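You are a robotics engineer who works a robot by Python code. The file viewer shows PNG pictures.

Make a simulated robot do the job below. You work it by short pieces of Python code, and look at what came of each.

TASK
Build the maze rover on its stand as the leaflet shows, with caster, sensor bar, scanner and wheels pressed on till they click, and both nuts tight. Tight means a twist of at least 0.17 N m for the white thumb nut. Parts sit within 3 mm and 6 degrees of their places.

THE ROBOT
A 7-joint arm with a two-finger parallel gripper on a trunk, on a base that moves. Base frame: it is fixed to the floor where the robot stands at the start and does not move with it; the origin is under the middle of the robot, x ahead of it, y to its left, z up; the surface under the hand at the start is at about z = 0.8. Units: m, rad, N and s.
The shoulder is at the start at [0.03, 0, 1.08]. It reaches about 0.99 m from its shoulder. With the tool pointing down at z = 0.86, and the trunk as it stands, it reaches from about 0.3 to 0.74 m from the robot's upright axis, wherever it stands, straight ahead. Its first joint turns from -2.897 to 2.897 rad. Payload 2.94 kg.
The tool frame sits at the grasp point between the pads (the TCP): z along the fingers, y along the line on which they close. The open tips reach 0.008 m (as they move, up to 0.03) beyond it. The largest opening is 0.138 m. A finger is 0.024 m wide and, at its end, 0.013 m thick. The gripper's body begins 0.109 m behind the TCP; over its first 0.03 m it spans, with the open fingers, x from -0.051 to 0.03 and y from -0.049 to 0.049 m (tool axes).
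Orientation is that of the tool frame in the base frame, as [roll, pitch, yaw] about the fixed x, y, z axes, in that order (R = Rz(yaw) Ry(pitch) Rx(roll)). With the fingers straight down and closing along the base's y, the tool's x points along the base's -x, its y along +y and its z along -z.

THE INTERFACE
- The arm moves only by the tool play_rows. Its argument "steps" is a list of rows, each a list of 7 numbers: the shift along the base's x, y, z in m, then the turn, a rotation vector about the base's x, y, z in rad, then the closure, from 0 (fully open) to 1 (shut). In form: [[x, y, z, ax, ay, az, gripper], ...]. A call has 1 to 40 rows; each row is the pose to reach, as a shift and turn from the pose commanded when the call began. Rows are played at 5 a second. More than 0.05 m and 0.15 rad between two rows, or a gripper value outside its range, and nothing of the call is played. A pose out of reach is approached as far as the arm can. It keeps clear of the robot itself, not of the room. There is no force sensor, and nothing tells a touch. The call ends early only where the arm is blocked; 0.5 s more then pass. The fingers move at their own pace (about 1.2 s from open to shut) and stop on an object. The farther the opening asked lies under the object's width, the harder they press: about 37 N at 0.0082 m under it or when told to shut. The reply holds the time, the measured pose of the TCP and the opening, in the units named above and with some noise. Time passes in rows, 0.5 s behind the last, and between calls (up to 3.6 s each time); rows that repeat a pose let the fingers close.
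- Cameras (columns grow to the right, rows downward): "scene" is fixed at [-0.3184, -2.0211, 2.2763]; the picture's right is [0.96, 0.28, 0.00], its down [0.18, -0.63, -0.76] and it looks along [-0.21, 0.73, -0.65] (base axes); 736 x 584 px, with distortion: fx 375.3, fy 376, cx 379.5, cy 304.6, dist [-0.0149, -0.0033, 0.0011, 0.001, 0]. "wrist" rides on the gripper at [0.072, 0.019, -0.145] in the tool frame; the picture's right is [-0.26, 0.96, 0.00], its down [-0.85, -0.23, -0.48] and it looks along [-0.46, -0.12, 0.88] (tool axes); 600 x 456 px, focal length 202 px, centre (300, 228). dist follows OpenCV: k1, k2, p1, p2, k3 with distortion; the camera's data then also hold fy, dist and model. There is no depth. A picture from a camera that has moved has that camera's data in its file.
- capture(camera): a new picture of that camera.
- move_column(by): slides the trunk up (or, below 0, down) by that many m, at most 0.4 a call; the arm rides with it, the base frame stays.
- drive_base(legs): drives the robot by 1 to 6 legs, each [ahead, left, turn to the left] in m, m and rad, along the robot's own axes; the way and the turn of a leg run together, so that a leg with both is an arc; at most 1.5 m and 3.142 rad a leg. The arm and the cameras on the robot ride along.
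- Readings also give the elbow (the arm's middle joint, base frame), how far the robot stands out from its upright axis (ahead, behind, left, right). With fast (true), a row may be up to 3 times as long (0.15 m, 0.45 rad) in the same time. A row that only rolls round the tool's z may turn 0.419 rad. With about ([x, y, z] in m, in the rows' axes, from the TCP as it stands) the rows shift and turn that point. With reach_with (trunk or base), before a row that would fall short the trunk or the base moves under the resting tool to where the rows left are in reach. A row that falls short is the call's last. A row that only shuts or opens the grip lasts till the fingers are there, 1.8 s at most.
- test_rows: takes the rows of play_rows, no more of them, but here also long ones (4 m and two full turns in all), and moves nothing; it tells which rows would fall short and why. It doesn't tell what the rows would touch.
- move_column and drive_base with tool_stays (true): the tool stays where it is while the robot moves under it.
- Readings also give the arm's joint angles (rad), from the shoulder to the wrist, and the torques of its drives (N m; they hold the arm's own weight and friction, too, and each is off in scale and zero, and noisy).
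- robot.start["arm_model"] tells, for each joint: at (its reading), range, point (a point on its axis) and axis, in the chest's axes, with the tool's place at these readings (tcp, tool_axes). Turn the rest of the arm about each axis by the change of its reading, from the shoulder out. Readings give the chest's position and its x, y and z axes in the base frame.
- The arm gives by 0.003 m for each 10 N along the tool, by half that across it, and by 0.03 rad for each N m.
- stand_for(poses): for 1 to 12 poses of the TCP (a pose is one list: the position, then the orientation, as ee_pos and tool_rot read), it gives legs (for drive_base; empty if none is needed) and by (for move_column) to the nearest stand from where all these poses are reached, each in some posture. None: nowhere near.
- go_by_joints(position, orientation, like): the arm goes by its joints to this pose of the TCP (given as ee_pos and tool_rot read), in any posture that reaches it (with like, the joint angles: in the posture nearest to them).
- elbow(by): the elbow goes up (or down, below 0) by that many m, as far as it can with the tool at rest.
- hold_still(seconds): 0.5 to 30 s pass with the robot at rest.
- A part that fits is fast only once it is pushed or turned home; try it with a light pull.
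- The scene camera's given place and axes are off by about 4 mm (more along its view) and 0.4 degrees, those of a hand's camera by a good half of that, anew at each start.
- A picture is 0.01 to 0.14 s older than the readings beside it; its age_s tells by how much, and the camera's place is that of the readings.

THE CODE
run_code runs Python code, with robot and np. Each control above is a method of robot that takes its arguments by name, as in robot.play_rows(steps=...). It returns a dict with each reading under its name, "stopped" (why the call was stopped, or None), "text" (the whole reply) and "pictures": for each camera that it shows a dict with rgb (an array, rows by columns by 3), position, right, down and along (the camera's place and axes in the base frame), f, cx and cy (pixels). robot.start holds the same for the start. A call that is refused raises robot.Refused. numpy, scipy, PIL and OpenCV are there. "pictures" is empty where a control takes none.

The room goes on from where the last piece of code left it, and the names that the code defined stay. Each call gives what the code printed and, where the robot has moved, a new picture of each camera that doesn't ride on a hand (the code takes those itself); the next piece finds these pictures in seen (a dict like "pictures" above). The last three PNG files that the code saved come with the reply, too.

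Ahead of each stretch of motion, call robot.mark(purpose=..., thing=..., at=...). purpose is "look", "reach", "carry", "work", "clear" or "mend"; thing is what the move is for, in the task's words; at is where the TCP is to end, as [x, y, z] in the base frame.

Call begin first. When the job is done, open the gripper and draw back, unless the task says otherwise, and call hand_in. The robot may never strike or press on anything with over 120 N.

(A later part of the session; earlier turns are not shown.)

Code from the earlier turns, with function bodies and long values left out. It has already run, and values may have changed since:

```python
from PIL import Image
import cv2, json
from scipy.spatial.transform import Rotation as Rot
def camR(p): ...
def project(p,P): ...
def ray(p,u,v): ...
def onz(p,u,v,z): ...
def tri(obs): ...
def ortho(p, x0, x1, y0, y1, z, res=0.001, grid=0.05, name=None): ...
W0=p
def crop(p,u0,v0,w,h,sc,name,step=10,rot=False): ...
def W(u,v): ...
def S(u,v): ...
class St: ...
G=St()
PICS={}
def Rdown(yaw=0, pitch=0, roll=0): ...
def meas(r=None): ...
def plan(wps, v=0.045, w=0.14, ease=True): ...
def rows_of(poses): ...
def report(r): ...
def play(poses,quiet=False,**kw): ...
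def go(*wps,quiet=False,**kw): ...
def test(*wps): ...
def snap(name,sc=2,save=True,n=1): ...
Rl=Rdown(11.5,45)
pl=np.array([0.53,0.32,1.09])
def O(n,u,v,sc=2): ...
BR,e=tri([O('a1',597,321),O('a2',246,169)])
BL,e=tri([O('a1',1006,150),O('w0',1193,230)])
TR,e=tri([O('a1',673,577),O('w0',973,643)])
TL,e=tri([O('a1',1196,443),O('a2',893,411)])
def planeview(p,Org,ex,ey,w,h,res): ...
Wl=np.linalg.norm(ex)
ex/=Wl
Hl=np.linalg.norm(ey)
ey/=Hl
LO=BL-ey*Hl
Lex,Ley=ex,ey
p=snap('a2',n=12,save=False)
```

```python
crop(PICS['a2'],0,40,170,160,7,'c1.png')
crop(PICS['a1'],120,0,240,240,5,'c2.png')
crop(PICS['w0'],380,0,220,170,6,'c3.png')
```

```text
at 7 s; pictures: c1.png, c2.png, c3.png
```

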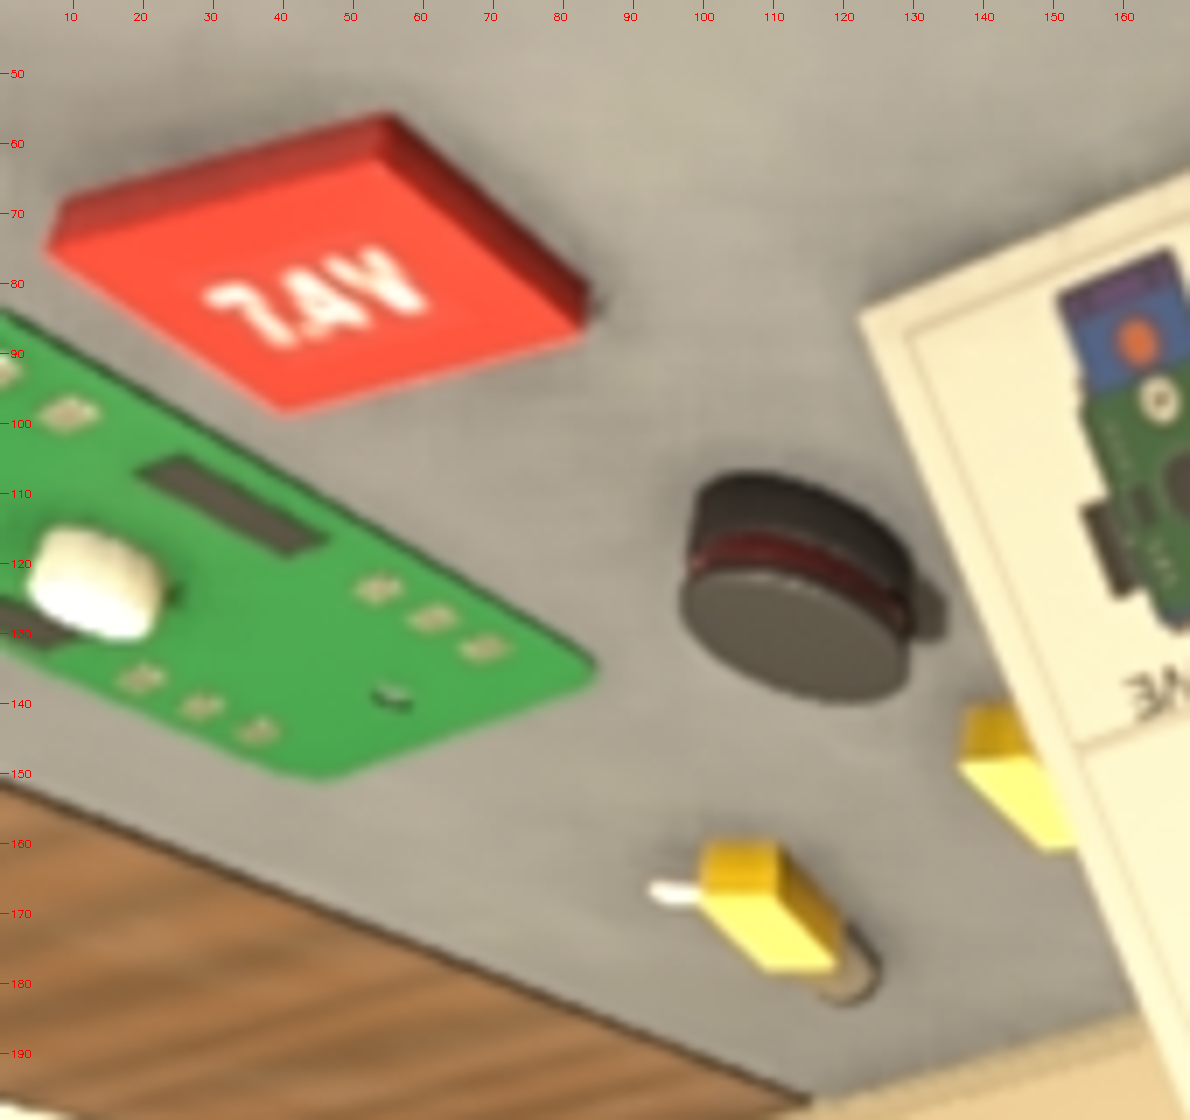

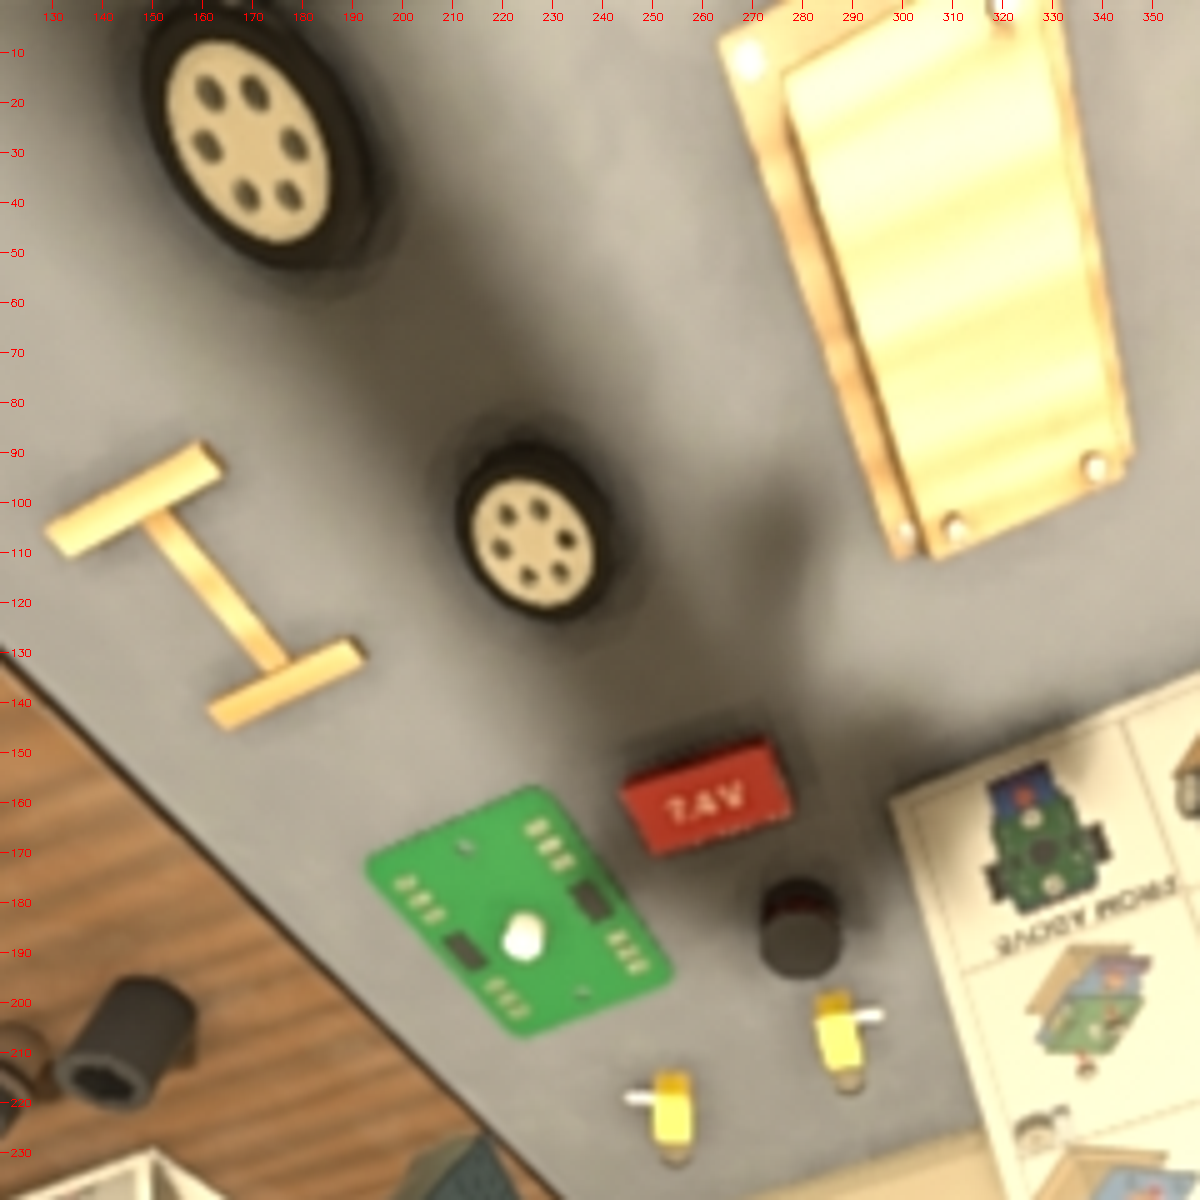

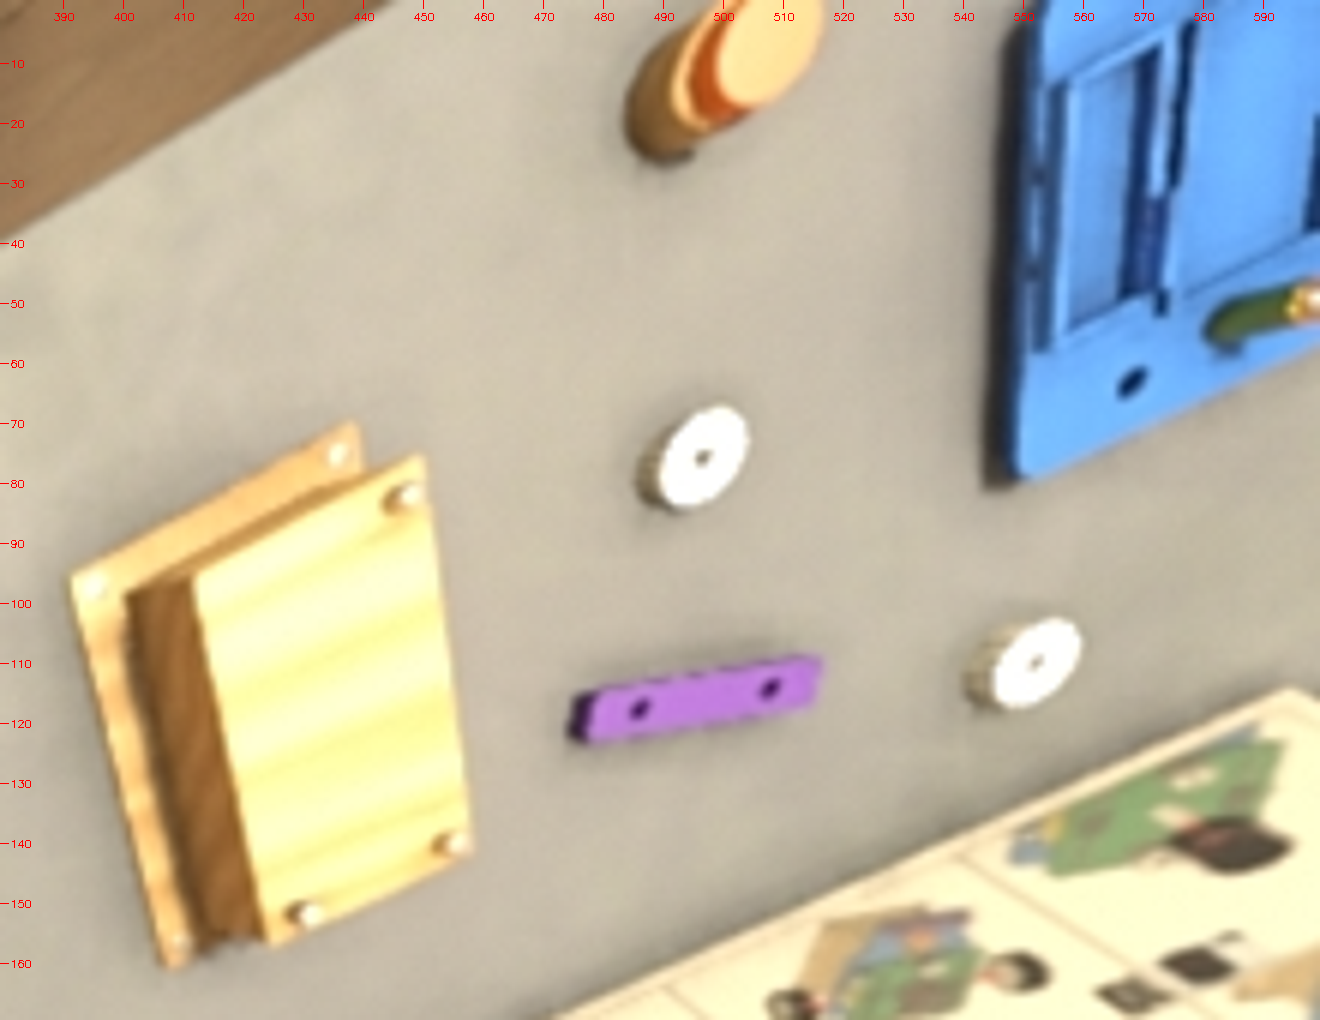

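```python
ps=[robot.capture(camera='wrist') for _ in range(12)]
print(ps[0].keys())
pp=[x['pictures']['wrist'] for x in ps]
print(np.std([q['position'] for q in pp],0),np.std([q['along'] for q in pp],0),np.std([q['right'] for q in pp],0))
print(np.std([q['rgb'].astype(float) for q in pp],0).mean())
AM=robot.start['arm_model']
def fk(q,chest=None):
    chest=np.array(G.last['chest position']) if chest is None else chest
    T=np.eye(4);pts=[]
    for i in range(7):
        a=np.array(AM['axis'][i]);a/=np.linalg.norm(a);c=np.array(AM['point'][i])
        pts.append(T[:3,:3]@c+T[:3,3]+chest)
        R=Rot.from_rotvec(a*(q[i]-AM['at'][i])).as_matrix();M=np.eye(4);M[:3,:3]=R;M[:3,3]=c-R@c;T=T@M
    return T[:3,:3]@np.array(AM['tcp'])+T[:3,3]+chest,Rot.from_matrix(T[:3,:3]@np.array(AM['tool_axes']).T),np.array(pts)
print(fk(G.last['joint angles']))
from scipy.optimize import least_squares
LIM=np.array(AM['range'])
def ik(p,R,q0,wq=0.01,chest=None):
    def f(q):
        a,b,_=fk(q,chest);return np.r_[(a-p)*10,(b*R.inv()).as_rotvec()*3,wq*(q-q0)]
    s=least_squares(f,np.clip(q0,LIM[:,0]+.03,LIM[:,1]-.03),bounds=(LIM[:,0]+.02,LIM[:,1]-.02))
    return s.x,np.linalg.norm(s.fun[:6])
# camera in tool frame
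p=PICS['a2'];Rt=p['R'].as_matrix()
print('cam in tool',Rt.T@(p['position']-p['tcp']),camR(p)@Rt)
p=PICS['a1'];Rt=p['R'].as_matrix()
print('cam in tool',Rt.T@(p['position']-p['tcp']),camR(p)@Rt)
test(([0.34,0.44,1.02],Rdown(11.5)))
print(ik(np.array([0.34,0.44,1.02]),Rdown(11.5),np.array([-0.9,0.2,0,1.6,0,1.4,0.7])))
print(ik(pl,Rl,np.array([-0.7,0.2,0,1.6,0,0.6,0.7])))
```

```text
dict_keys(['stopped', 'text', 'taken', 'pictures'])
[1.11022302e-16 5.55111512e-17 2.22044605e-16] [2.22044605e-16 1.38777878e-17 5.55111512e-17] [1.73472348e-18 2.22044605e-16 0.00000000e+00]
5.116722962554725
(array([0.52841868, 0.3200467 , 1.09120742]), Rotation.from_matrix(array([[-0.69664831, -0.196916  ,  0.68985884],
                            [-0.13906802,  0.98041964,  0.13941811],
                            [-0.70380482,  0.00118809, -0.71039241]])), array([[ 2.97000000e-02, -3.00000000e-04,  9.39100000e-01],
       [ 2.97000000e-02, -3.00000000e-04,  1.07910000e+00],
       [ 9.05615447e-02, -2.36910173e-02,  1.16519154e+00],
       [ 2.46647823e-01, -4.70436683e-02,  1.36467461e+00],
       [ 2.92243182e-01,  6.05297234e-02,  1.35621302e+00],
       [ 3.40768702e-01,  2.82142170e-01,  1.28442940e+00],
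       [ 3.89063216e-01,  2.91904048e-01,  1.23470671e+00]]))
cam in tool [ 0.07323822  0.02040837 -0.14593009] [[-0.26260728  0.96497067 -0.00125562]
 [-0.8476427  -0.23122676 -0.47746339]
 [-0.46100735 -0.12427298  0.87861484]]
cam in tool [ 0.0704396   0.02057435 -0.14637486] [[-0.26252981  0.96495119  0.00169626]
 [-0.84966159 -0.2303087  -0.47443611]
 [-0.45733    -0.12603642  0.88023368]]
would fall short: row 1 (row 1: joint 1 at its end (1 is at the shoulder); short by 0.195 m and 0.646 rad; another posture of the arm reaches the last pose; with reach_with the robot looks for a place from which the rows are in reach)
(array([-0.94978784,  0.48643135,  0.01025712,  1.43852046, -0.00507019,
        1.21668375,  0.75981464]), np.float64(1.4388841244737396e-05))
(array([-0.91274318,  0.18801253, -0.19867167,  1.9063707 , -0.79159971,
        0.47114927,  1.14162358]), np.float64(0.0001656434279939225))
at 7 s; pictures: scene
```

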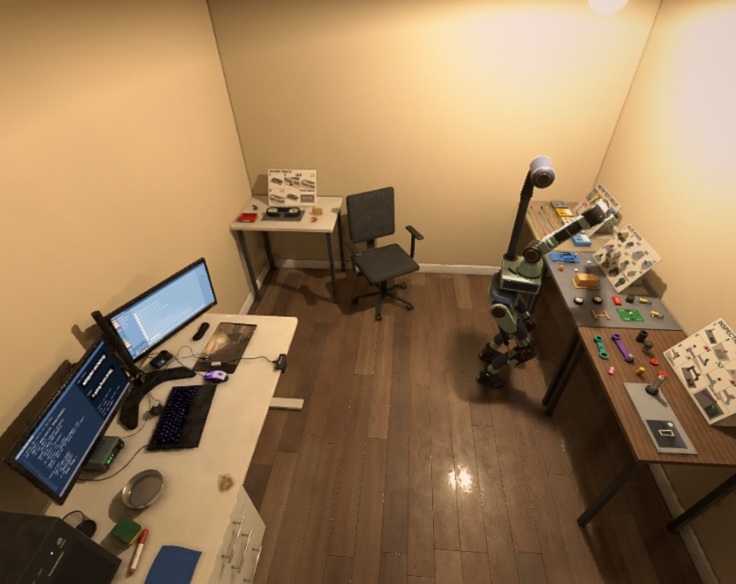

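```python
q0=np.array(G.last['joint angles'])
ph=np.array([0.33,0.43,1.02]);Rh=Rdown(11.5)
qh,e=ik(ph,Rh,np.array([-0.9,0.2,0,1.6,0,1.4,0.7]));print(qh,e)
nL=np.cross(Ley,Lex)
for t in np.linspace(0,1,11):
    a,b,pts=fk(q0+(qh-q0)*t);print(round(t,1),np.round(a,3),'dist leaflet',round((a-BL)@nL,3),'z',np.round(b.as_matrix()[:,2],2),'elbow',np.round(pts[3],2))
```

```text
[-0.95257862  0.44763722  0.01237692  1.49936579 -0.00572351  1.19464359
  0.76503526] 1.0615321858074353e-05
0.0 [0.528 0.32  1.091] dist leaflet 0.155 z [ 0.69  0.14 -0.71] elbow [ 0.25 -0.05  1.36]
0.1 [0.522 0.294 1.16 ] dist leaflet 0.202 z [ 0.71  0.13 -0.69] elbow [ 0.2  -0.07  1.39]
0.2 [0.503 0.279 1.214] dist leaflet 0.25 z [ 0.73  0.11 -0.67] elbow [ 0.16 -0.07  1.41]
0.3 [0.475 0.278 1.249] dist leaflet 0.29 z [ 0.73  0.09 -0.67] elbow [ 0.12 -0.06  1.43]
0.4 [0.446 0.291 1.263] dist leaflet 0.319 z [ 0.72  0.08 -0.69] elbow [ 0.08 -0.04  1.44]
0.5 [0.419 0.313 1.255] dist leaflet 0.331 z [ 0.69  0.05 -0.73] elbow [ 0.06 -0.01  1.44]
0.6 [0.397 0.341 1.226] dist leaflet 0.328 z [ 0.62  0.02 -0.78] elbow [0.05 0.03 1.44]
0.7 [0.379 0.368 1.181] dist leaflet 0.313 z [ 0.53 -0.01 -0.85] elbow [0.05 0.07 1.43]
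0.8 [0.364 0.392 1.127] dist leaflet 0.292 z [ 0.39 -0.03 -0.92] elbow [0.07 0.11 1.42]
0.9 [0.348 0.412 1.07 ] dist leaflet 0.271 z [ 0.21 -0.03 -0.98] elbow [0.1  0.13 1.41]
1.0 [0.33 0.43 1.02] dist leaflet 0.255 z [-0.  0. -1.] elbow [0.14 0.15 1.39]
at 7 s; pictures: none, as the robot has not moved
```

```python
def joints_to(p,R,q):
    r=robot.go_by_joints(position=[float(x) for x in p],orientation=[float(x) for x in R.as_euler('xyz')],like=[float(x) for x in q])
    G.p=np.array(p,float);G.R=R;G.last=r;report(r);return r
robot.mark(purpose='reach',thing='chassis',at=list(ph))
joints_to(ph,Rh,qh)
p=snap('b1',n=8)
ortho(p,0.18,0.56,0.05,0.62,0.82,res=0.0004,grid=0.05,name='o.png');
```

```text
Traceback (most recent call last):
  File "code10", line 6, in <module>
    joints_to(ph,Rh,qh)
    ~~~~~~~~~^^^^^^^^^^
  File "code10", line 3, in joints_to
    r=robot.go_by_joints(position=[float(x) for x in p],orientation=[float(x) for x in R.as_euler('xyz')],like=[float(x) for x in q])
Refused: it found no way there; nothing moved
at 7 s; pictures: scene
```

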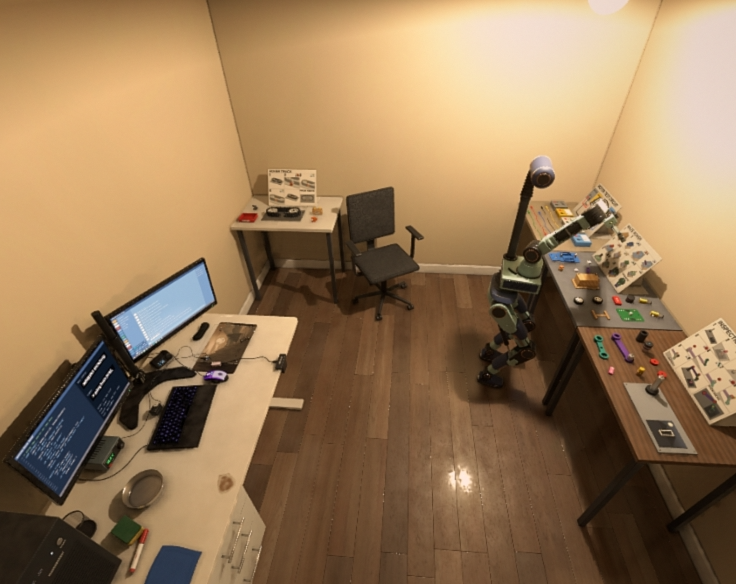

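```python
def bow(q0,q1):
    A=fk(q0)[0];B=fk(q1)[0];d=(B-A)/np.linalg.norm(B-A);m=0
    for t in np.linspace(0,1,21):
        a=fk(q0+(q1-q0)*t)[0];s=np.clip((a-A)@d,0,np.linalg.norm(B-A));m=max(m,np.linalg.norm(a-A-s*d))
    return m
print(bow(q0,qh))
for z in (1.06,1.10,1.14):
    ph=np.array([0.33,0.43,z]);qh,e=ik(ph,Rh,np.array([-0.9,0.2,0,1.6,0,1.4,0.7]));print(z,bow(q0,qh))
ph=np.array([0.33,0.43,1.10]);qh,e=ik(ph,Rh,np.array([-0.9,0.2,0,1.6,0,1.4,0.7]))
robot.mark(purpose='reach',thing='chassis',at=list(ph))
joints_to(ph,Rh,qh)
p=snap('b1',n=8)
ortho(p,0.18,0.56,0.05,0.62,0.82,res=0.0004,grid=0.05,name='o.png');
```

```text
0.195526117190205
1.06 0.20429081952249026
1.1 0.21214119652547236
1.14 0.2185823822695287
Traceback (most recent call last):
  File "code11", line 12, in <module>
    joints_to(ph,Rh,qh)
    ~~~~~~~~~^^^^^^^^^^
  File "code10", line 3, in joints_to
    r=robot.go_by_joints(position=[float(x) for x in p],orientation=[float(x) for x in R.as_euler('xyz')],like=[float(x) for x in q])
Refused: it found no way there; nothing moved
at 7 s; pictures: scene
```

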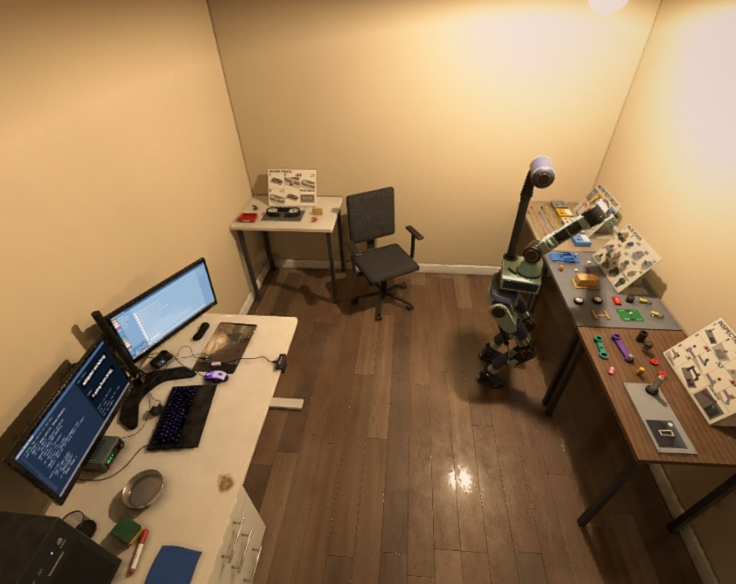

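```python
ph=np.array([0.33,0.43,1.02])
opts=[]
for q3 in (-0.3,-0.6,-0.9):
    qh,e=ik(ph,Rh,np.array([-0.9+q3,0.3,q3,1.6,0,1.4,0.7]));print(np.round(qh,2),bow(q0,qh),np.round(fk(qh)[2][3],2));opts.append(qh)
robot.mark(purpose='reach',thing='chassis',at=list(ph))
for qh in opts:
    try:
        joints_to(ph,Rh,qh);break
    except robot.Refused as e: print(e)
p=snap('b1',n=8)
ortho(p,0.18,0.56,0.05,0.62,0.82,res=0.0004,grid=0.05,name='o.png');
```

```text
[-1.15  0.46 -0.26  1.5   0.12  1.2   0.67] 0.17895904961358833 [0.12 0.17 1.39]
[-1.33  0.49 -0.52  1.5   0.25  1.22  0.57] 0.16531398318213622 [0.09 0.19 1.38]
[-1.47  0.54 -0.74  1.5   0.38  1.24  0.48] 0.156819739528056 [0.07 0.2  1.37]
t 13.4 pos [0.3297 0.4314 1.0199] err_mm [-0.3  1.4 -0.1] rot_err_deg [ 0.3   0.12 -0.18] gap 0.1381 stopped None
   q [-1.107, 0.452, -0.201, 1.508, 0.098, 1.189, 0.693] tau [0.54, -15.41, -0.7, -7.38, 0.15, 0.07, -0.05]
at 13 s; pictures: scene, b1.png, o.png
```

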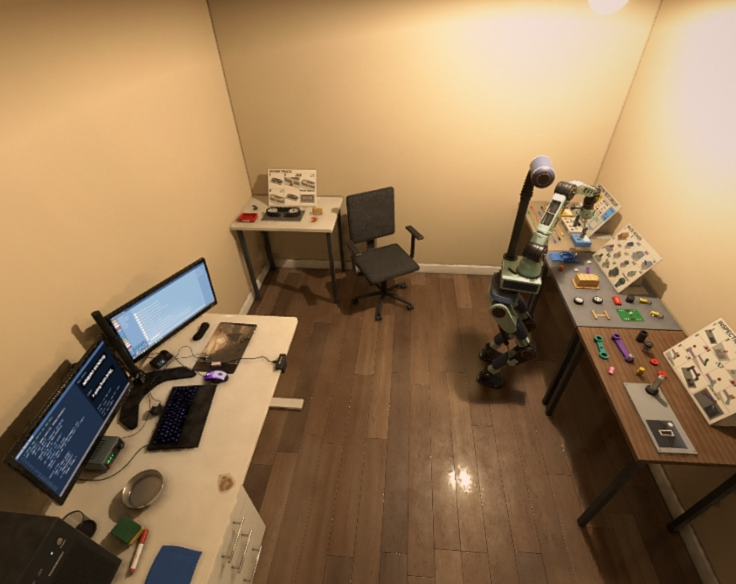

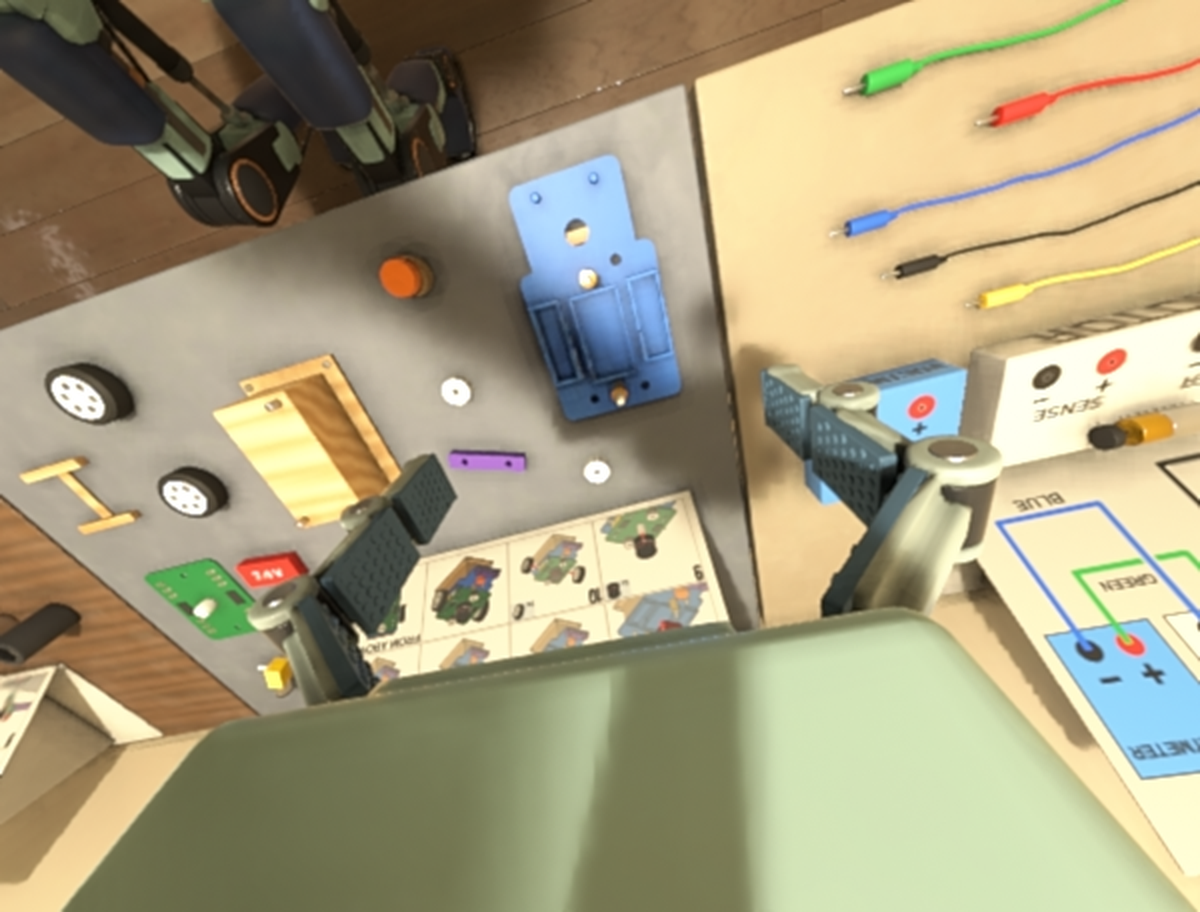

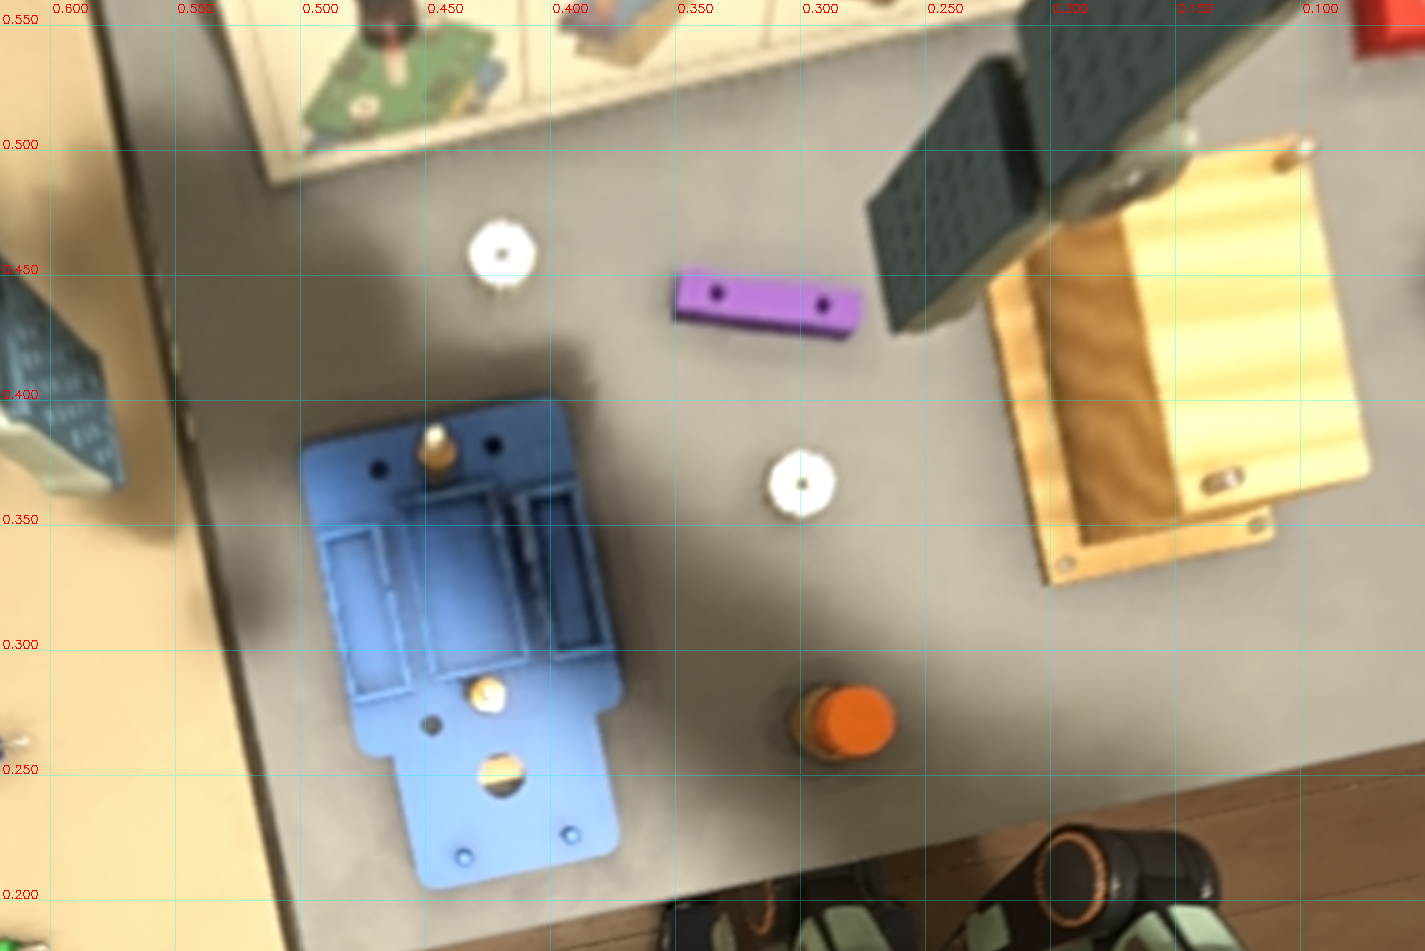

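```python
def patch(p,C,half=0.01,res=0.0001,ex=(1,0,0),ey=(0,1,0)):
    a=np.arange(-half,half+res/2,res);A,B=np.meshgrid(a,a)
    P=np.array(C)+A[...,None]*np.array(ex)+B[...,None]*np.array(ey)
    uv=project(p,P).astype(np.float32)
    return cv2.remap(p['rgb'].astype(np.float32),uv[...,0],uv[...,1],cv2.INTER_CUBIC),A,B
def blob(p,C,r,sign=-1,ch=None,it=4,ex=(1,0,0),ey=(0,1,0)):
    # centre of a dark (sign -1) or bright (+1) round blob of radius r near C (in a plane); returns 3D point in that plane
    C=np.array(C,float)
    for _ in range(it):
        im,A,B=patch(p,C,2.2*r,r/12,ex,ey)
        g=(im.mean(-1) if ch is None else im@np.array(ch,float))*sign
        d=np.hypot(A,B);bg=np.median(g[(d>1.5*r)&(d<2.0*r)]);pk=np.percentile(g[d<1.5*r],95)
        w=np.clip((g-bg)/(pk-bg+1e-6)-0.25,0,0.5)*(d<1.7*r)
        if w.sum()==0: break
        C=C+np.array(ex)*(w*A).sum()/w.sum()+np.array(ey)*(w*B).sum()/w.sum()
    return C
OBS={}
def addobs(name,pic,u,v,z=None,r=None,sign=-1,ch=None,sc=2):
    p=PICS[pic];u=(u+.5)/sc-.5;v=(v+.5)/sc-.5
    if r is not None:
        C=blob(p,onz(p,u,v,z),r,sign,ch);u2,v2=project(p,C)
        if np.hypot(u2-u,v2-v)>2: print('moved',name,pic,round(u2-u,1),round(v2-v,1))
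        u,v=u2,v2
    OBS.setdefault(name,{})[pic]=(u,v)
def triname(n): return tri([(PICS[k],*uv) for k,uv in OBS[n].items()])
for n,pic,u,v,z,r,sg in [('nutA','w0',994,153,.83,.003,-1),('nutA','b1',456,391,.83,.003,-1),('nutA','a1',802,5,.83,None,-1),
 ('nutB','w0',1105,221,.83,.003,-1),('nutB','b1',597,471,.83,.003,-1),('nutB','a1',923,125,.83,.003,-1),
 ('bar1','w0',973,236,.83,.003,-1),('bar1','b1',464,462,.83,.003,-1),('bar1','a1',775,126,.83,.003,-1),
 ('bar2','w0',1016,229,.83,.003,-1),('bar2','b1',508,464,.83,.003,-1),('bar2','a1',826,123,.83,.003,-1),
 ('chR','w0',1137,127,.83,.004,-1),('chR','b1',595,399,.83,.004,-1),
 ('whA','w0',655,230,.84,.02,1),('whA','b1',77,394,.84,.02,1),('whA','a1',339,56,.84,.02,1),
 ('whB','w0',705,325,.84,.02,1),('whB','b1',184,496,.84,.02,1),('whB','a1',453,217,.84,.02,1),
 ('tc1','w0',464,268,0,None,0),('tc1','a1',51,77,0,None,0),
 ]:
    addobs(n,pic,u,v,z,r,sg)
del OBS['nutA']['a1']
for n in OBS: X,e=triname(n);print(n,np.round(X,4),e)
crop(PICS['b1'],240,65,120,155,8,'c1.png')
crop(PICS['b1'],90,110,190,170,6,'c2.png')
crop(PICS['b1'],170,170,270,130,5,'c3.png')
```

```text
nutA [0.3701 0.2953 0.8101] [array([-0.07, -0.18]), array([0.08, 0.18])]
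nutB [0.4648 0.419  0.8106] [array([-0.33,  0.04]), array([0.08, 0.33]), array([ 0.23, -0.46])]
bar1 [0.4439 0.2868 0.8101] [array([-0.24,  0.07]), array([0.08, 0.28]), array([ 0.15, -0.49])]
bar2 [0.449  0.3305 0.8102] [array([-0.26,  0.03]), array([0.09, 0.33]), array([ 0.16, -0.49])]
chR [0.3849 0.4228 0.8125] [array([-0.09, -0.21]), array([0.06, 0.21])]
whA [ 0.35   -0.0436  0.8178] [array([-0.23,  0.3 ]), array([-0.06,  0.22]), array([ 0.13, -0.9 ])]
whB [ 0.4615 -0.0074  0.8183] [array([-0.27,  0.25]), array([-0.14,  0.26]), array([ 0.27, -0.66])]
tc1 [ 0.3283 -0.2587  0.8009] [array([-0.06, -0.15]), array([0.18, 0.26])]
at 13 s; pictures: c1.png, c2.png, c3.png
```

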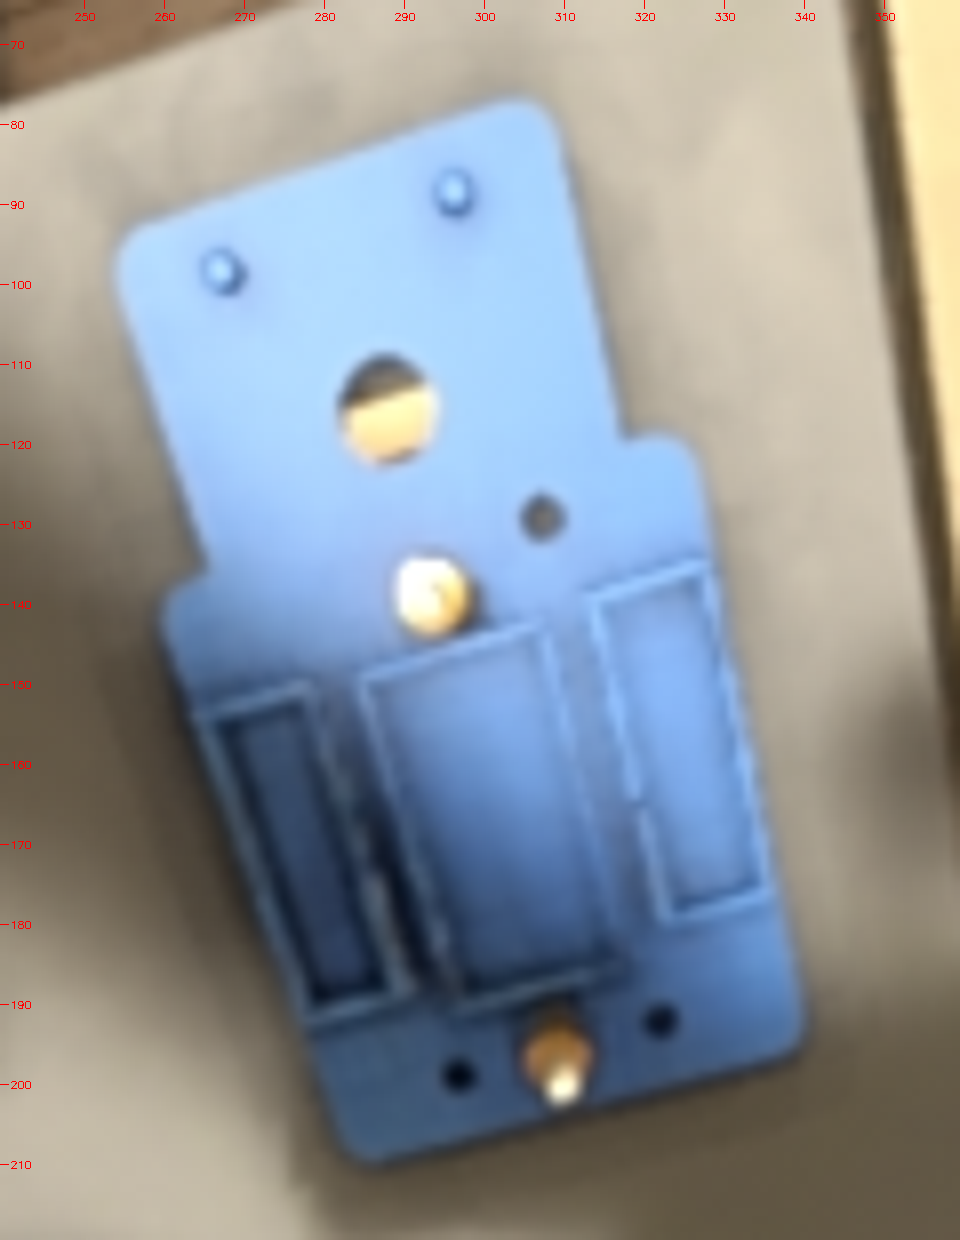

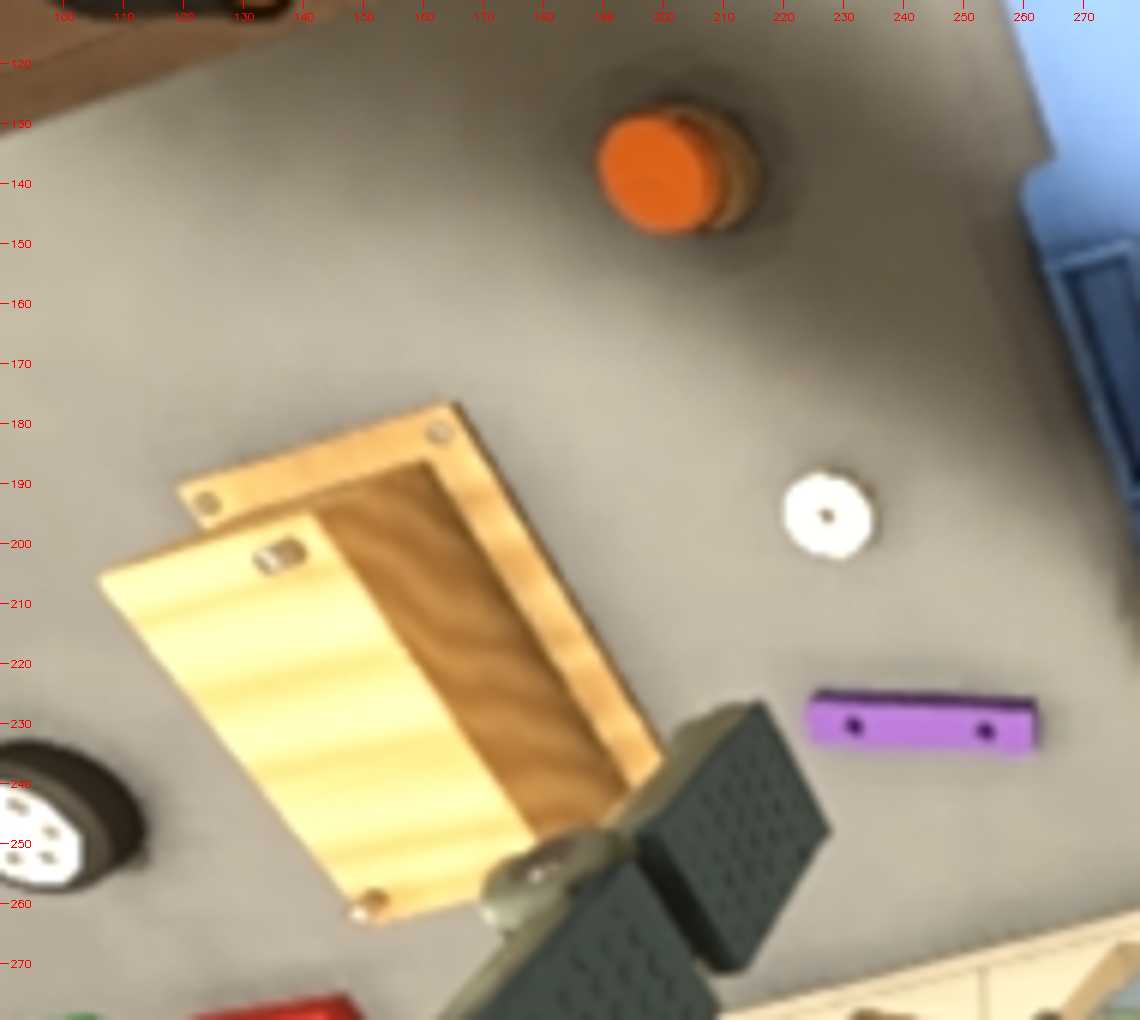

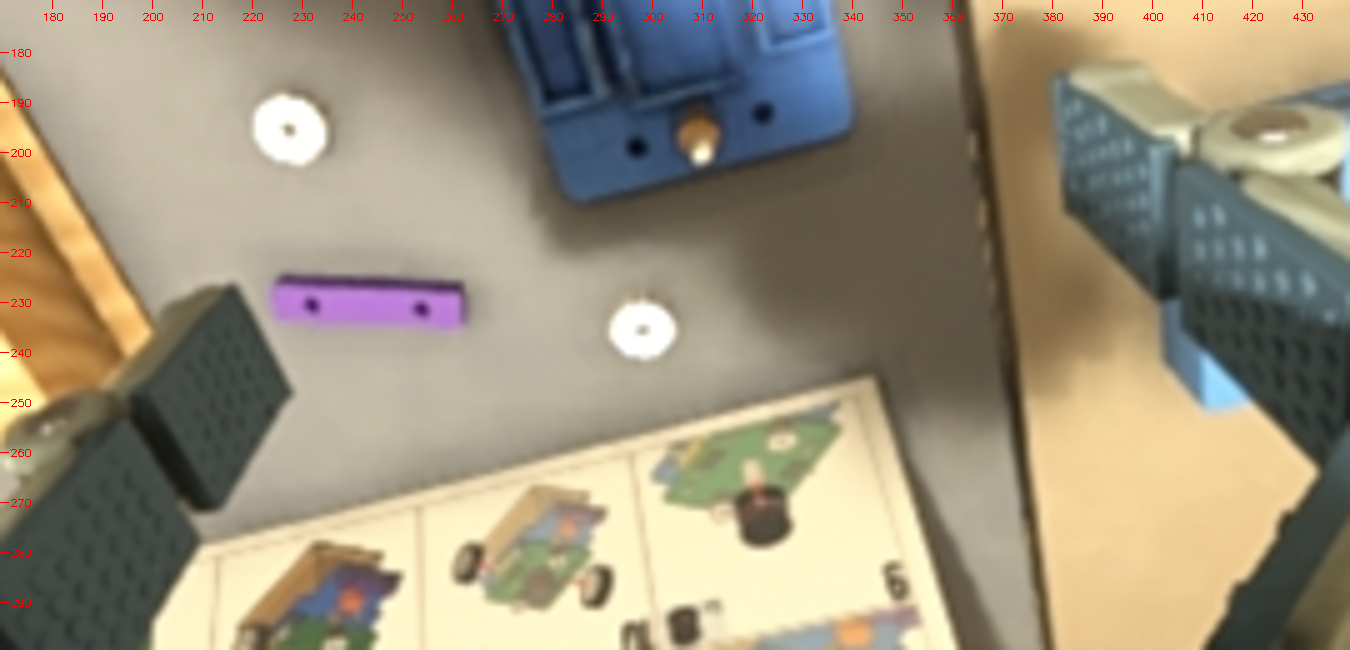

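```python
cs=[]
for k in PICS:
    p=PICS[k]
    if 'R' not in p: continue
    Rt=p['R'].as_matrix();print(k,np.round(Rt.T@(p['position']-p['tcp']),4),np.round(Rot.from_matrix(camR(p)@Rt).as_rotvec(),4),p['f'])
    Rc=p['cmd'][1].as_matrix();print('   vs cmd',np.round(Rc.T@(p['position']-p['cmd'][0]),4),np.round(Rot.from_matrix(camR(p)@Rc).as_rotvec(),4))
    cs.append(Rot.from_matrix(camR(p)@Rt))
CT=Rot.concatenate(cs).mean().as_matrix();CP=np.array([0.072,0.0195,-0.1455])
toolcam=dict(position=CP,right=CT[0],down=CT[1],along=CT[2],f=201.5,cx=300.,cy=228.)
for u,v,y in [(216.3,226.5,-.069),(227.8,248,-.069),(196,249,-.069),(211.5,272,-.069),(380.5,185,.069),(382,212,.069),(402,199,.069),(401.5,230,.069)]:
    d=ray(toolcam,u,v);print(np.round(CP+d*(y-CP[1])/d[1],4))
# stand
def add1(n,pic,u,v): OBS.setdefault(n,{})[pic]=(u,v)
add1('stTopNR','w0',411.3,95.5);add1('stTopNR','b1',105.3,206);add1('stTopNR','a1',276,14)
add1('stTopNL','w0',450,75.3);add1('stTopNL','b1',141.5,194.5)
add1('stTopFR','w0',424,157.3);add1('stTopFR','b1',152,263.5);add1('stTopFR','a1',306.3,111.8)
add1('stTopFL','w0',458.5,141.5);add1('stTopFL','a1',344.7,94.8)
add1('pinN','w0',448,81.5);add1('pinN','b1',133.5,203)
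add1('pinFR','w0',431,152);add1('pinFR','b1',149.3,261.7);add1('pinFR','a1',310.5,105.8)
add1('pinFL','w0',455.8,139.7);add1('pinFL','a1',338.6,93.5)
for n in OBS:
    if n[:2] in('st','pi'): X,e=triname(n);print(n,np.round(X,4),e)
p=PICS['b1']
for n,u,v,r in [('chR',296.5,199,.004),('chL',322,192,.004),('chF',307,129,.004),('chC',287.7,115.5,.009)]:
    print(n,np.round(blob(p,onz(p,u,v,.813),r,-1,ch=(0,0,1)),4))
```

```text
a1 [ 0.0704  0.0206 -0.1464] [ 0.3444  0.4538 -1.7938] 201.5
   vs cmd [ 0.0686  0.0215 -0.1482] [ 0.34    0.4539 -1.7965]
a2 [ 0.0732  0.0204 -0.1459] [ 0.3495  0.455  -1.7939] 201.5
   vs cmd [ 0.072   0.0209 -0.148 ] [ 0.3441  0.4501 -1.7948]
b1 [ 0.0724  0.0197 -0.1453] [ 0.3476  0.4569 -1.7933] 201.5
   vs cmd [ 0.0722  0.0205 -0.1454] [ 0.35    0.4521 -1.798 ]
[ 0.0139 -0.069   0.0034]
[-0.0086 -0.069   0.0034]
[ 0.0156 -0.069  -0.0322]
[-0.0062 -0.069  -0.0312]
[0.0106 0.069  0.0116]
[-0.0146  0.069   0.0136]
[ 0.0132  0.069  -0.027 ]
[-0.011   0.069  -0.0246]
stTopNR [0.3585 0.1102 0.8564] [array([0.16, 0.15]), array([ 0.13, -0.13]), array([-0.33, -0.2 ])]
stTopNL [0.3443 0.1774 0.8561] [array([-0.09, -0.34]), array([0.22, 0.33])]
stTopFR [0.4804 0.1355 0.8552] [array([-0.13,  0.31]), array([-0.05,  0.07]), array([ 0.11, -0.49])]
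stTopFL [0.4654 0.2015 0.8586] [array([0.  , 0.18]), array([-0.02, -0.25])]
pinN [0.3533 0.168  0.8671] [array([-0.03,  0.  ]), array([ 0.04, -0.02])]
pinFR [0.469  0.1429 0.8663] [array([-0.36, -0.08]), array([0.11, 0.53]), array([ 0.15, -0.5 ])]
pinFL [0.4582 0.189  0.8691] [array([0.05, 0.49]), array([-0.07, -0.69])]
chR [0.3842 0.4226 0.813 ]
chL [0.3747 0.469  0.813 ]
chF [0.2703 0.4476 0.813 ]
chC [0.2487 0.4183 0.813 ]
at 13 s; pictures: none, as the robot has not moved
```

```python
def frame(o,yaw):
    c,s=np.cos(np.radians(yaw)),np.sin(np.radians(yaw))
    return lambda u,v,z: np.array([o[0]+c*u-s*v,o[1]+s*u+c*v,z])
CH0=frame((0.3795,0.4458),11.6)
tg=CH0(-0.06,0,0.885)
robot.mark(purpose='reach',thing='chassis',at=list(CH0(-0.06,0,0.82)))
go((tg,Rdown(11.6),0.09))
p=snap('b2',n=8)
crop(p,190,60,220,220,5,'c1.png')
```

```text
t 14.6 pos [0.3204 0.4344 0.8853] err_mm [-0.3  0.7  0.3] rot_err_deg [-0.21  0.31  0.07] gap 0.1255 stopped None
   q [-1.121, 0.618, -0.19, 1.658, 0.145, 0.885, 0.667] tau [0.07, -16.67, -0.69, -6.32, 0.14, -0.04, 0.01]
at 15 s; pictures: scene, b2.png, c1.png
```

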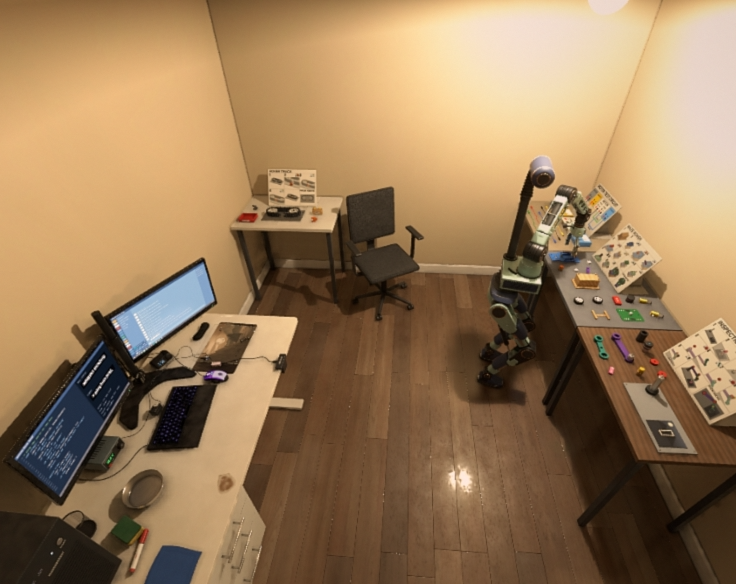

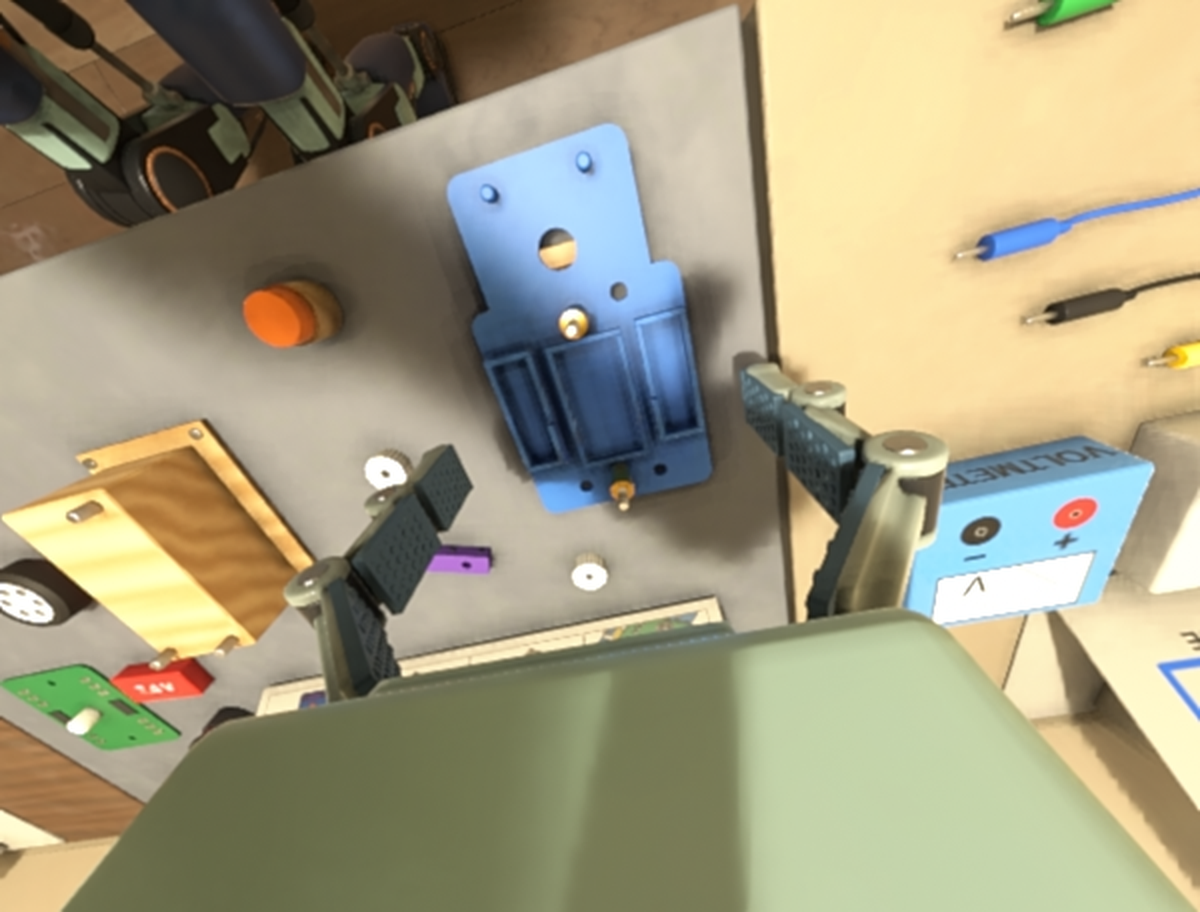

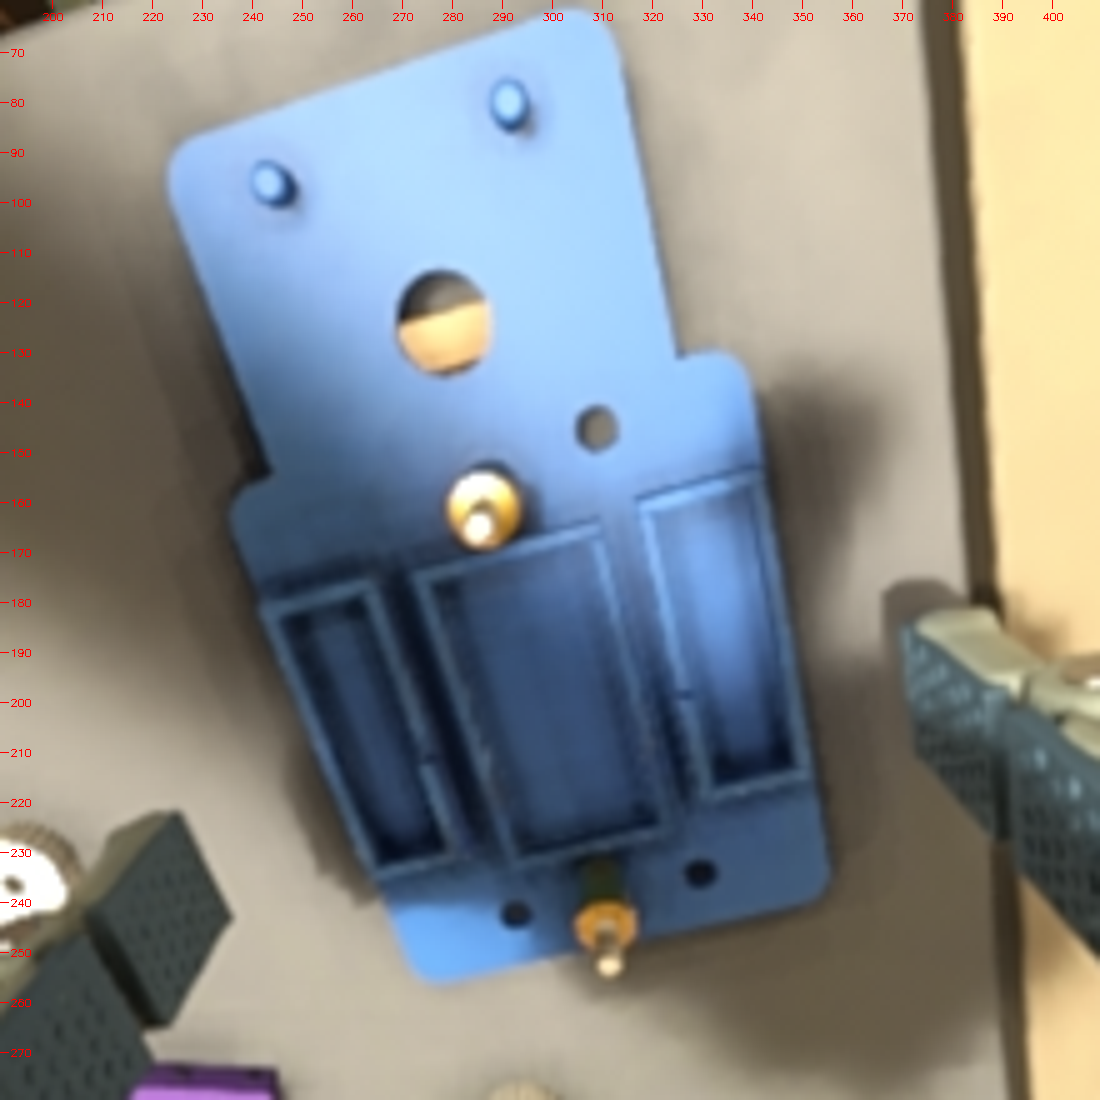

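```python
def addb(n,pic,u,v,z,r,sign=-1,ch=None): addobs(n,pic,u,v,z,r,sign,ch,sc=1)
for n,u,v,r in [('chR',296.5,199,.004),('chL',322,192,.004),('chF',307,129,.004),('chC',287.7,115.5,.009)]: addb(n,'b1',u,v,.813,r,-1,(0,0,1))
for n,u,v,r in [('chR',292.6,242.4,.004),('chL',329.6,234.3,.004),('chF',309,145,.004),('chC',278.4,124,.009)]: addb(n,'b2',u,v,.813,r,-1,(0,0,1))
addobs('nutA','b2',385,473,.812,.003,-1);addobs('nutB','b2',589,576,.812,.003,-1);addobs('bar2','b2',466,565,.81,.003,-1)
crop(PICS['b2'],0,200,170,180,7,'c1.png')
crop(PICS['a1'],255,0,100,120,10,'c2.png')
crop(PICS['w0'],385,65,80,100,12,'c3.png')
```

```text
at 15 s; pictures: c1.png, c2.png, c3.png
```

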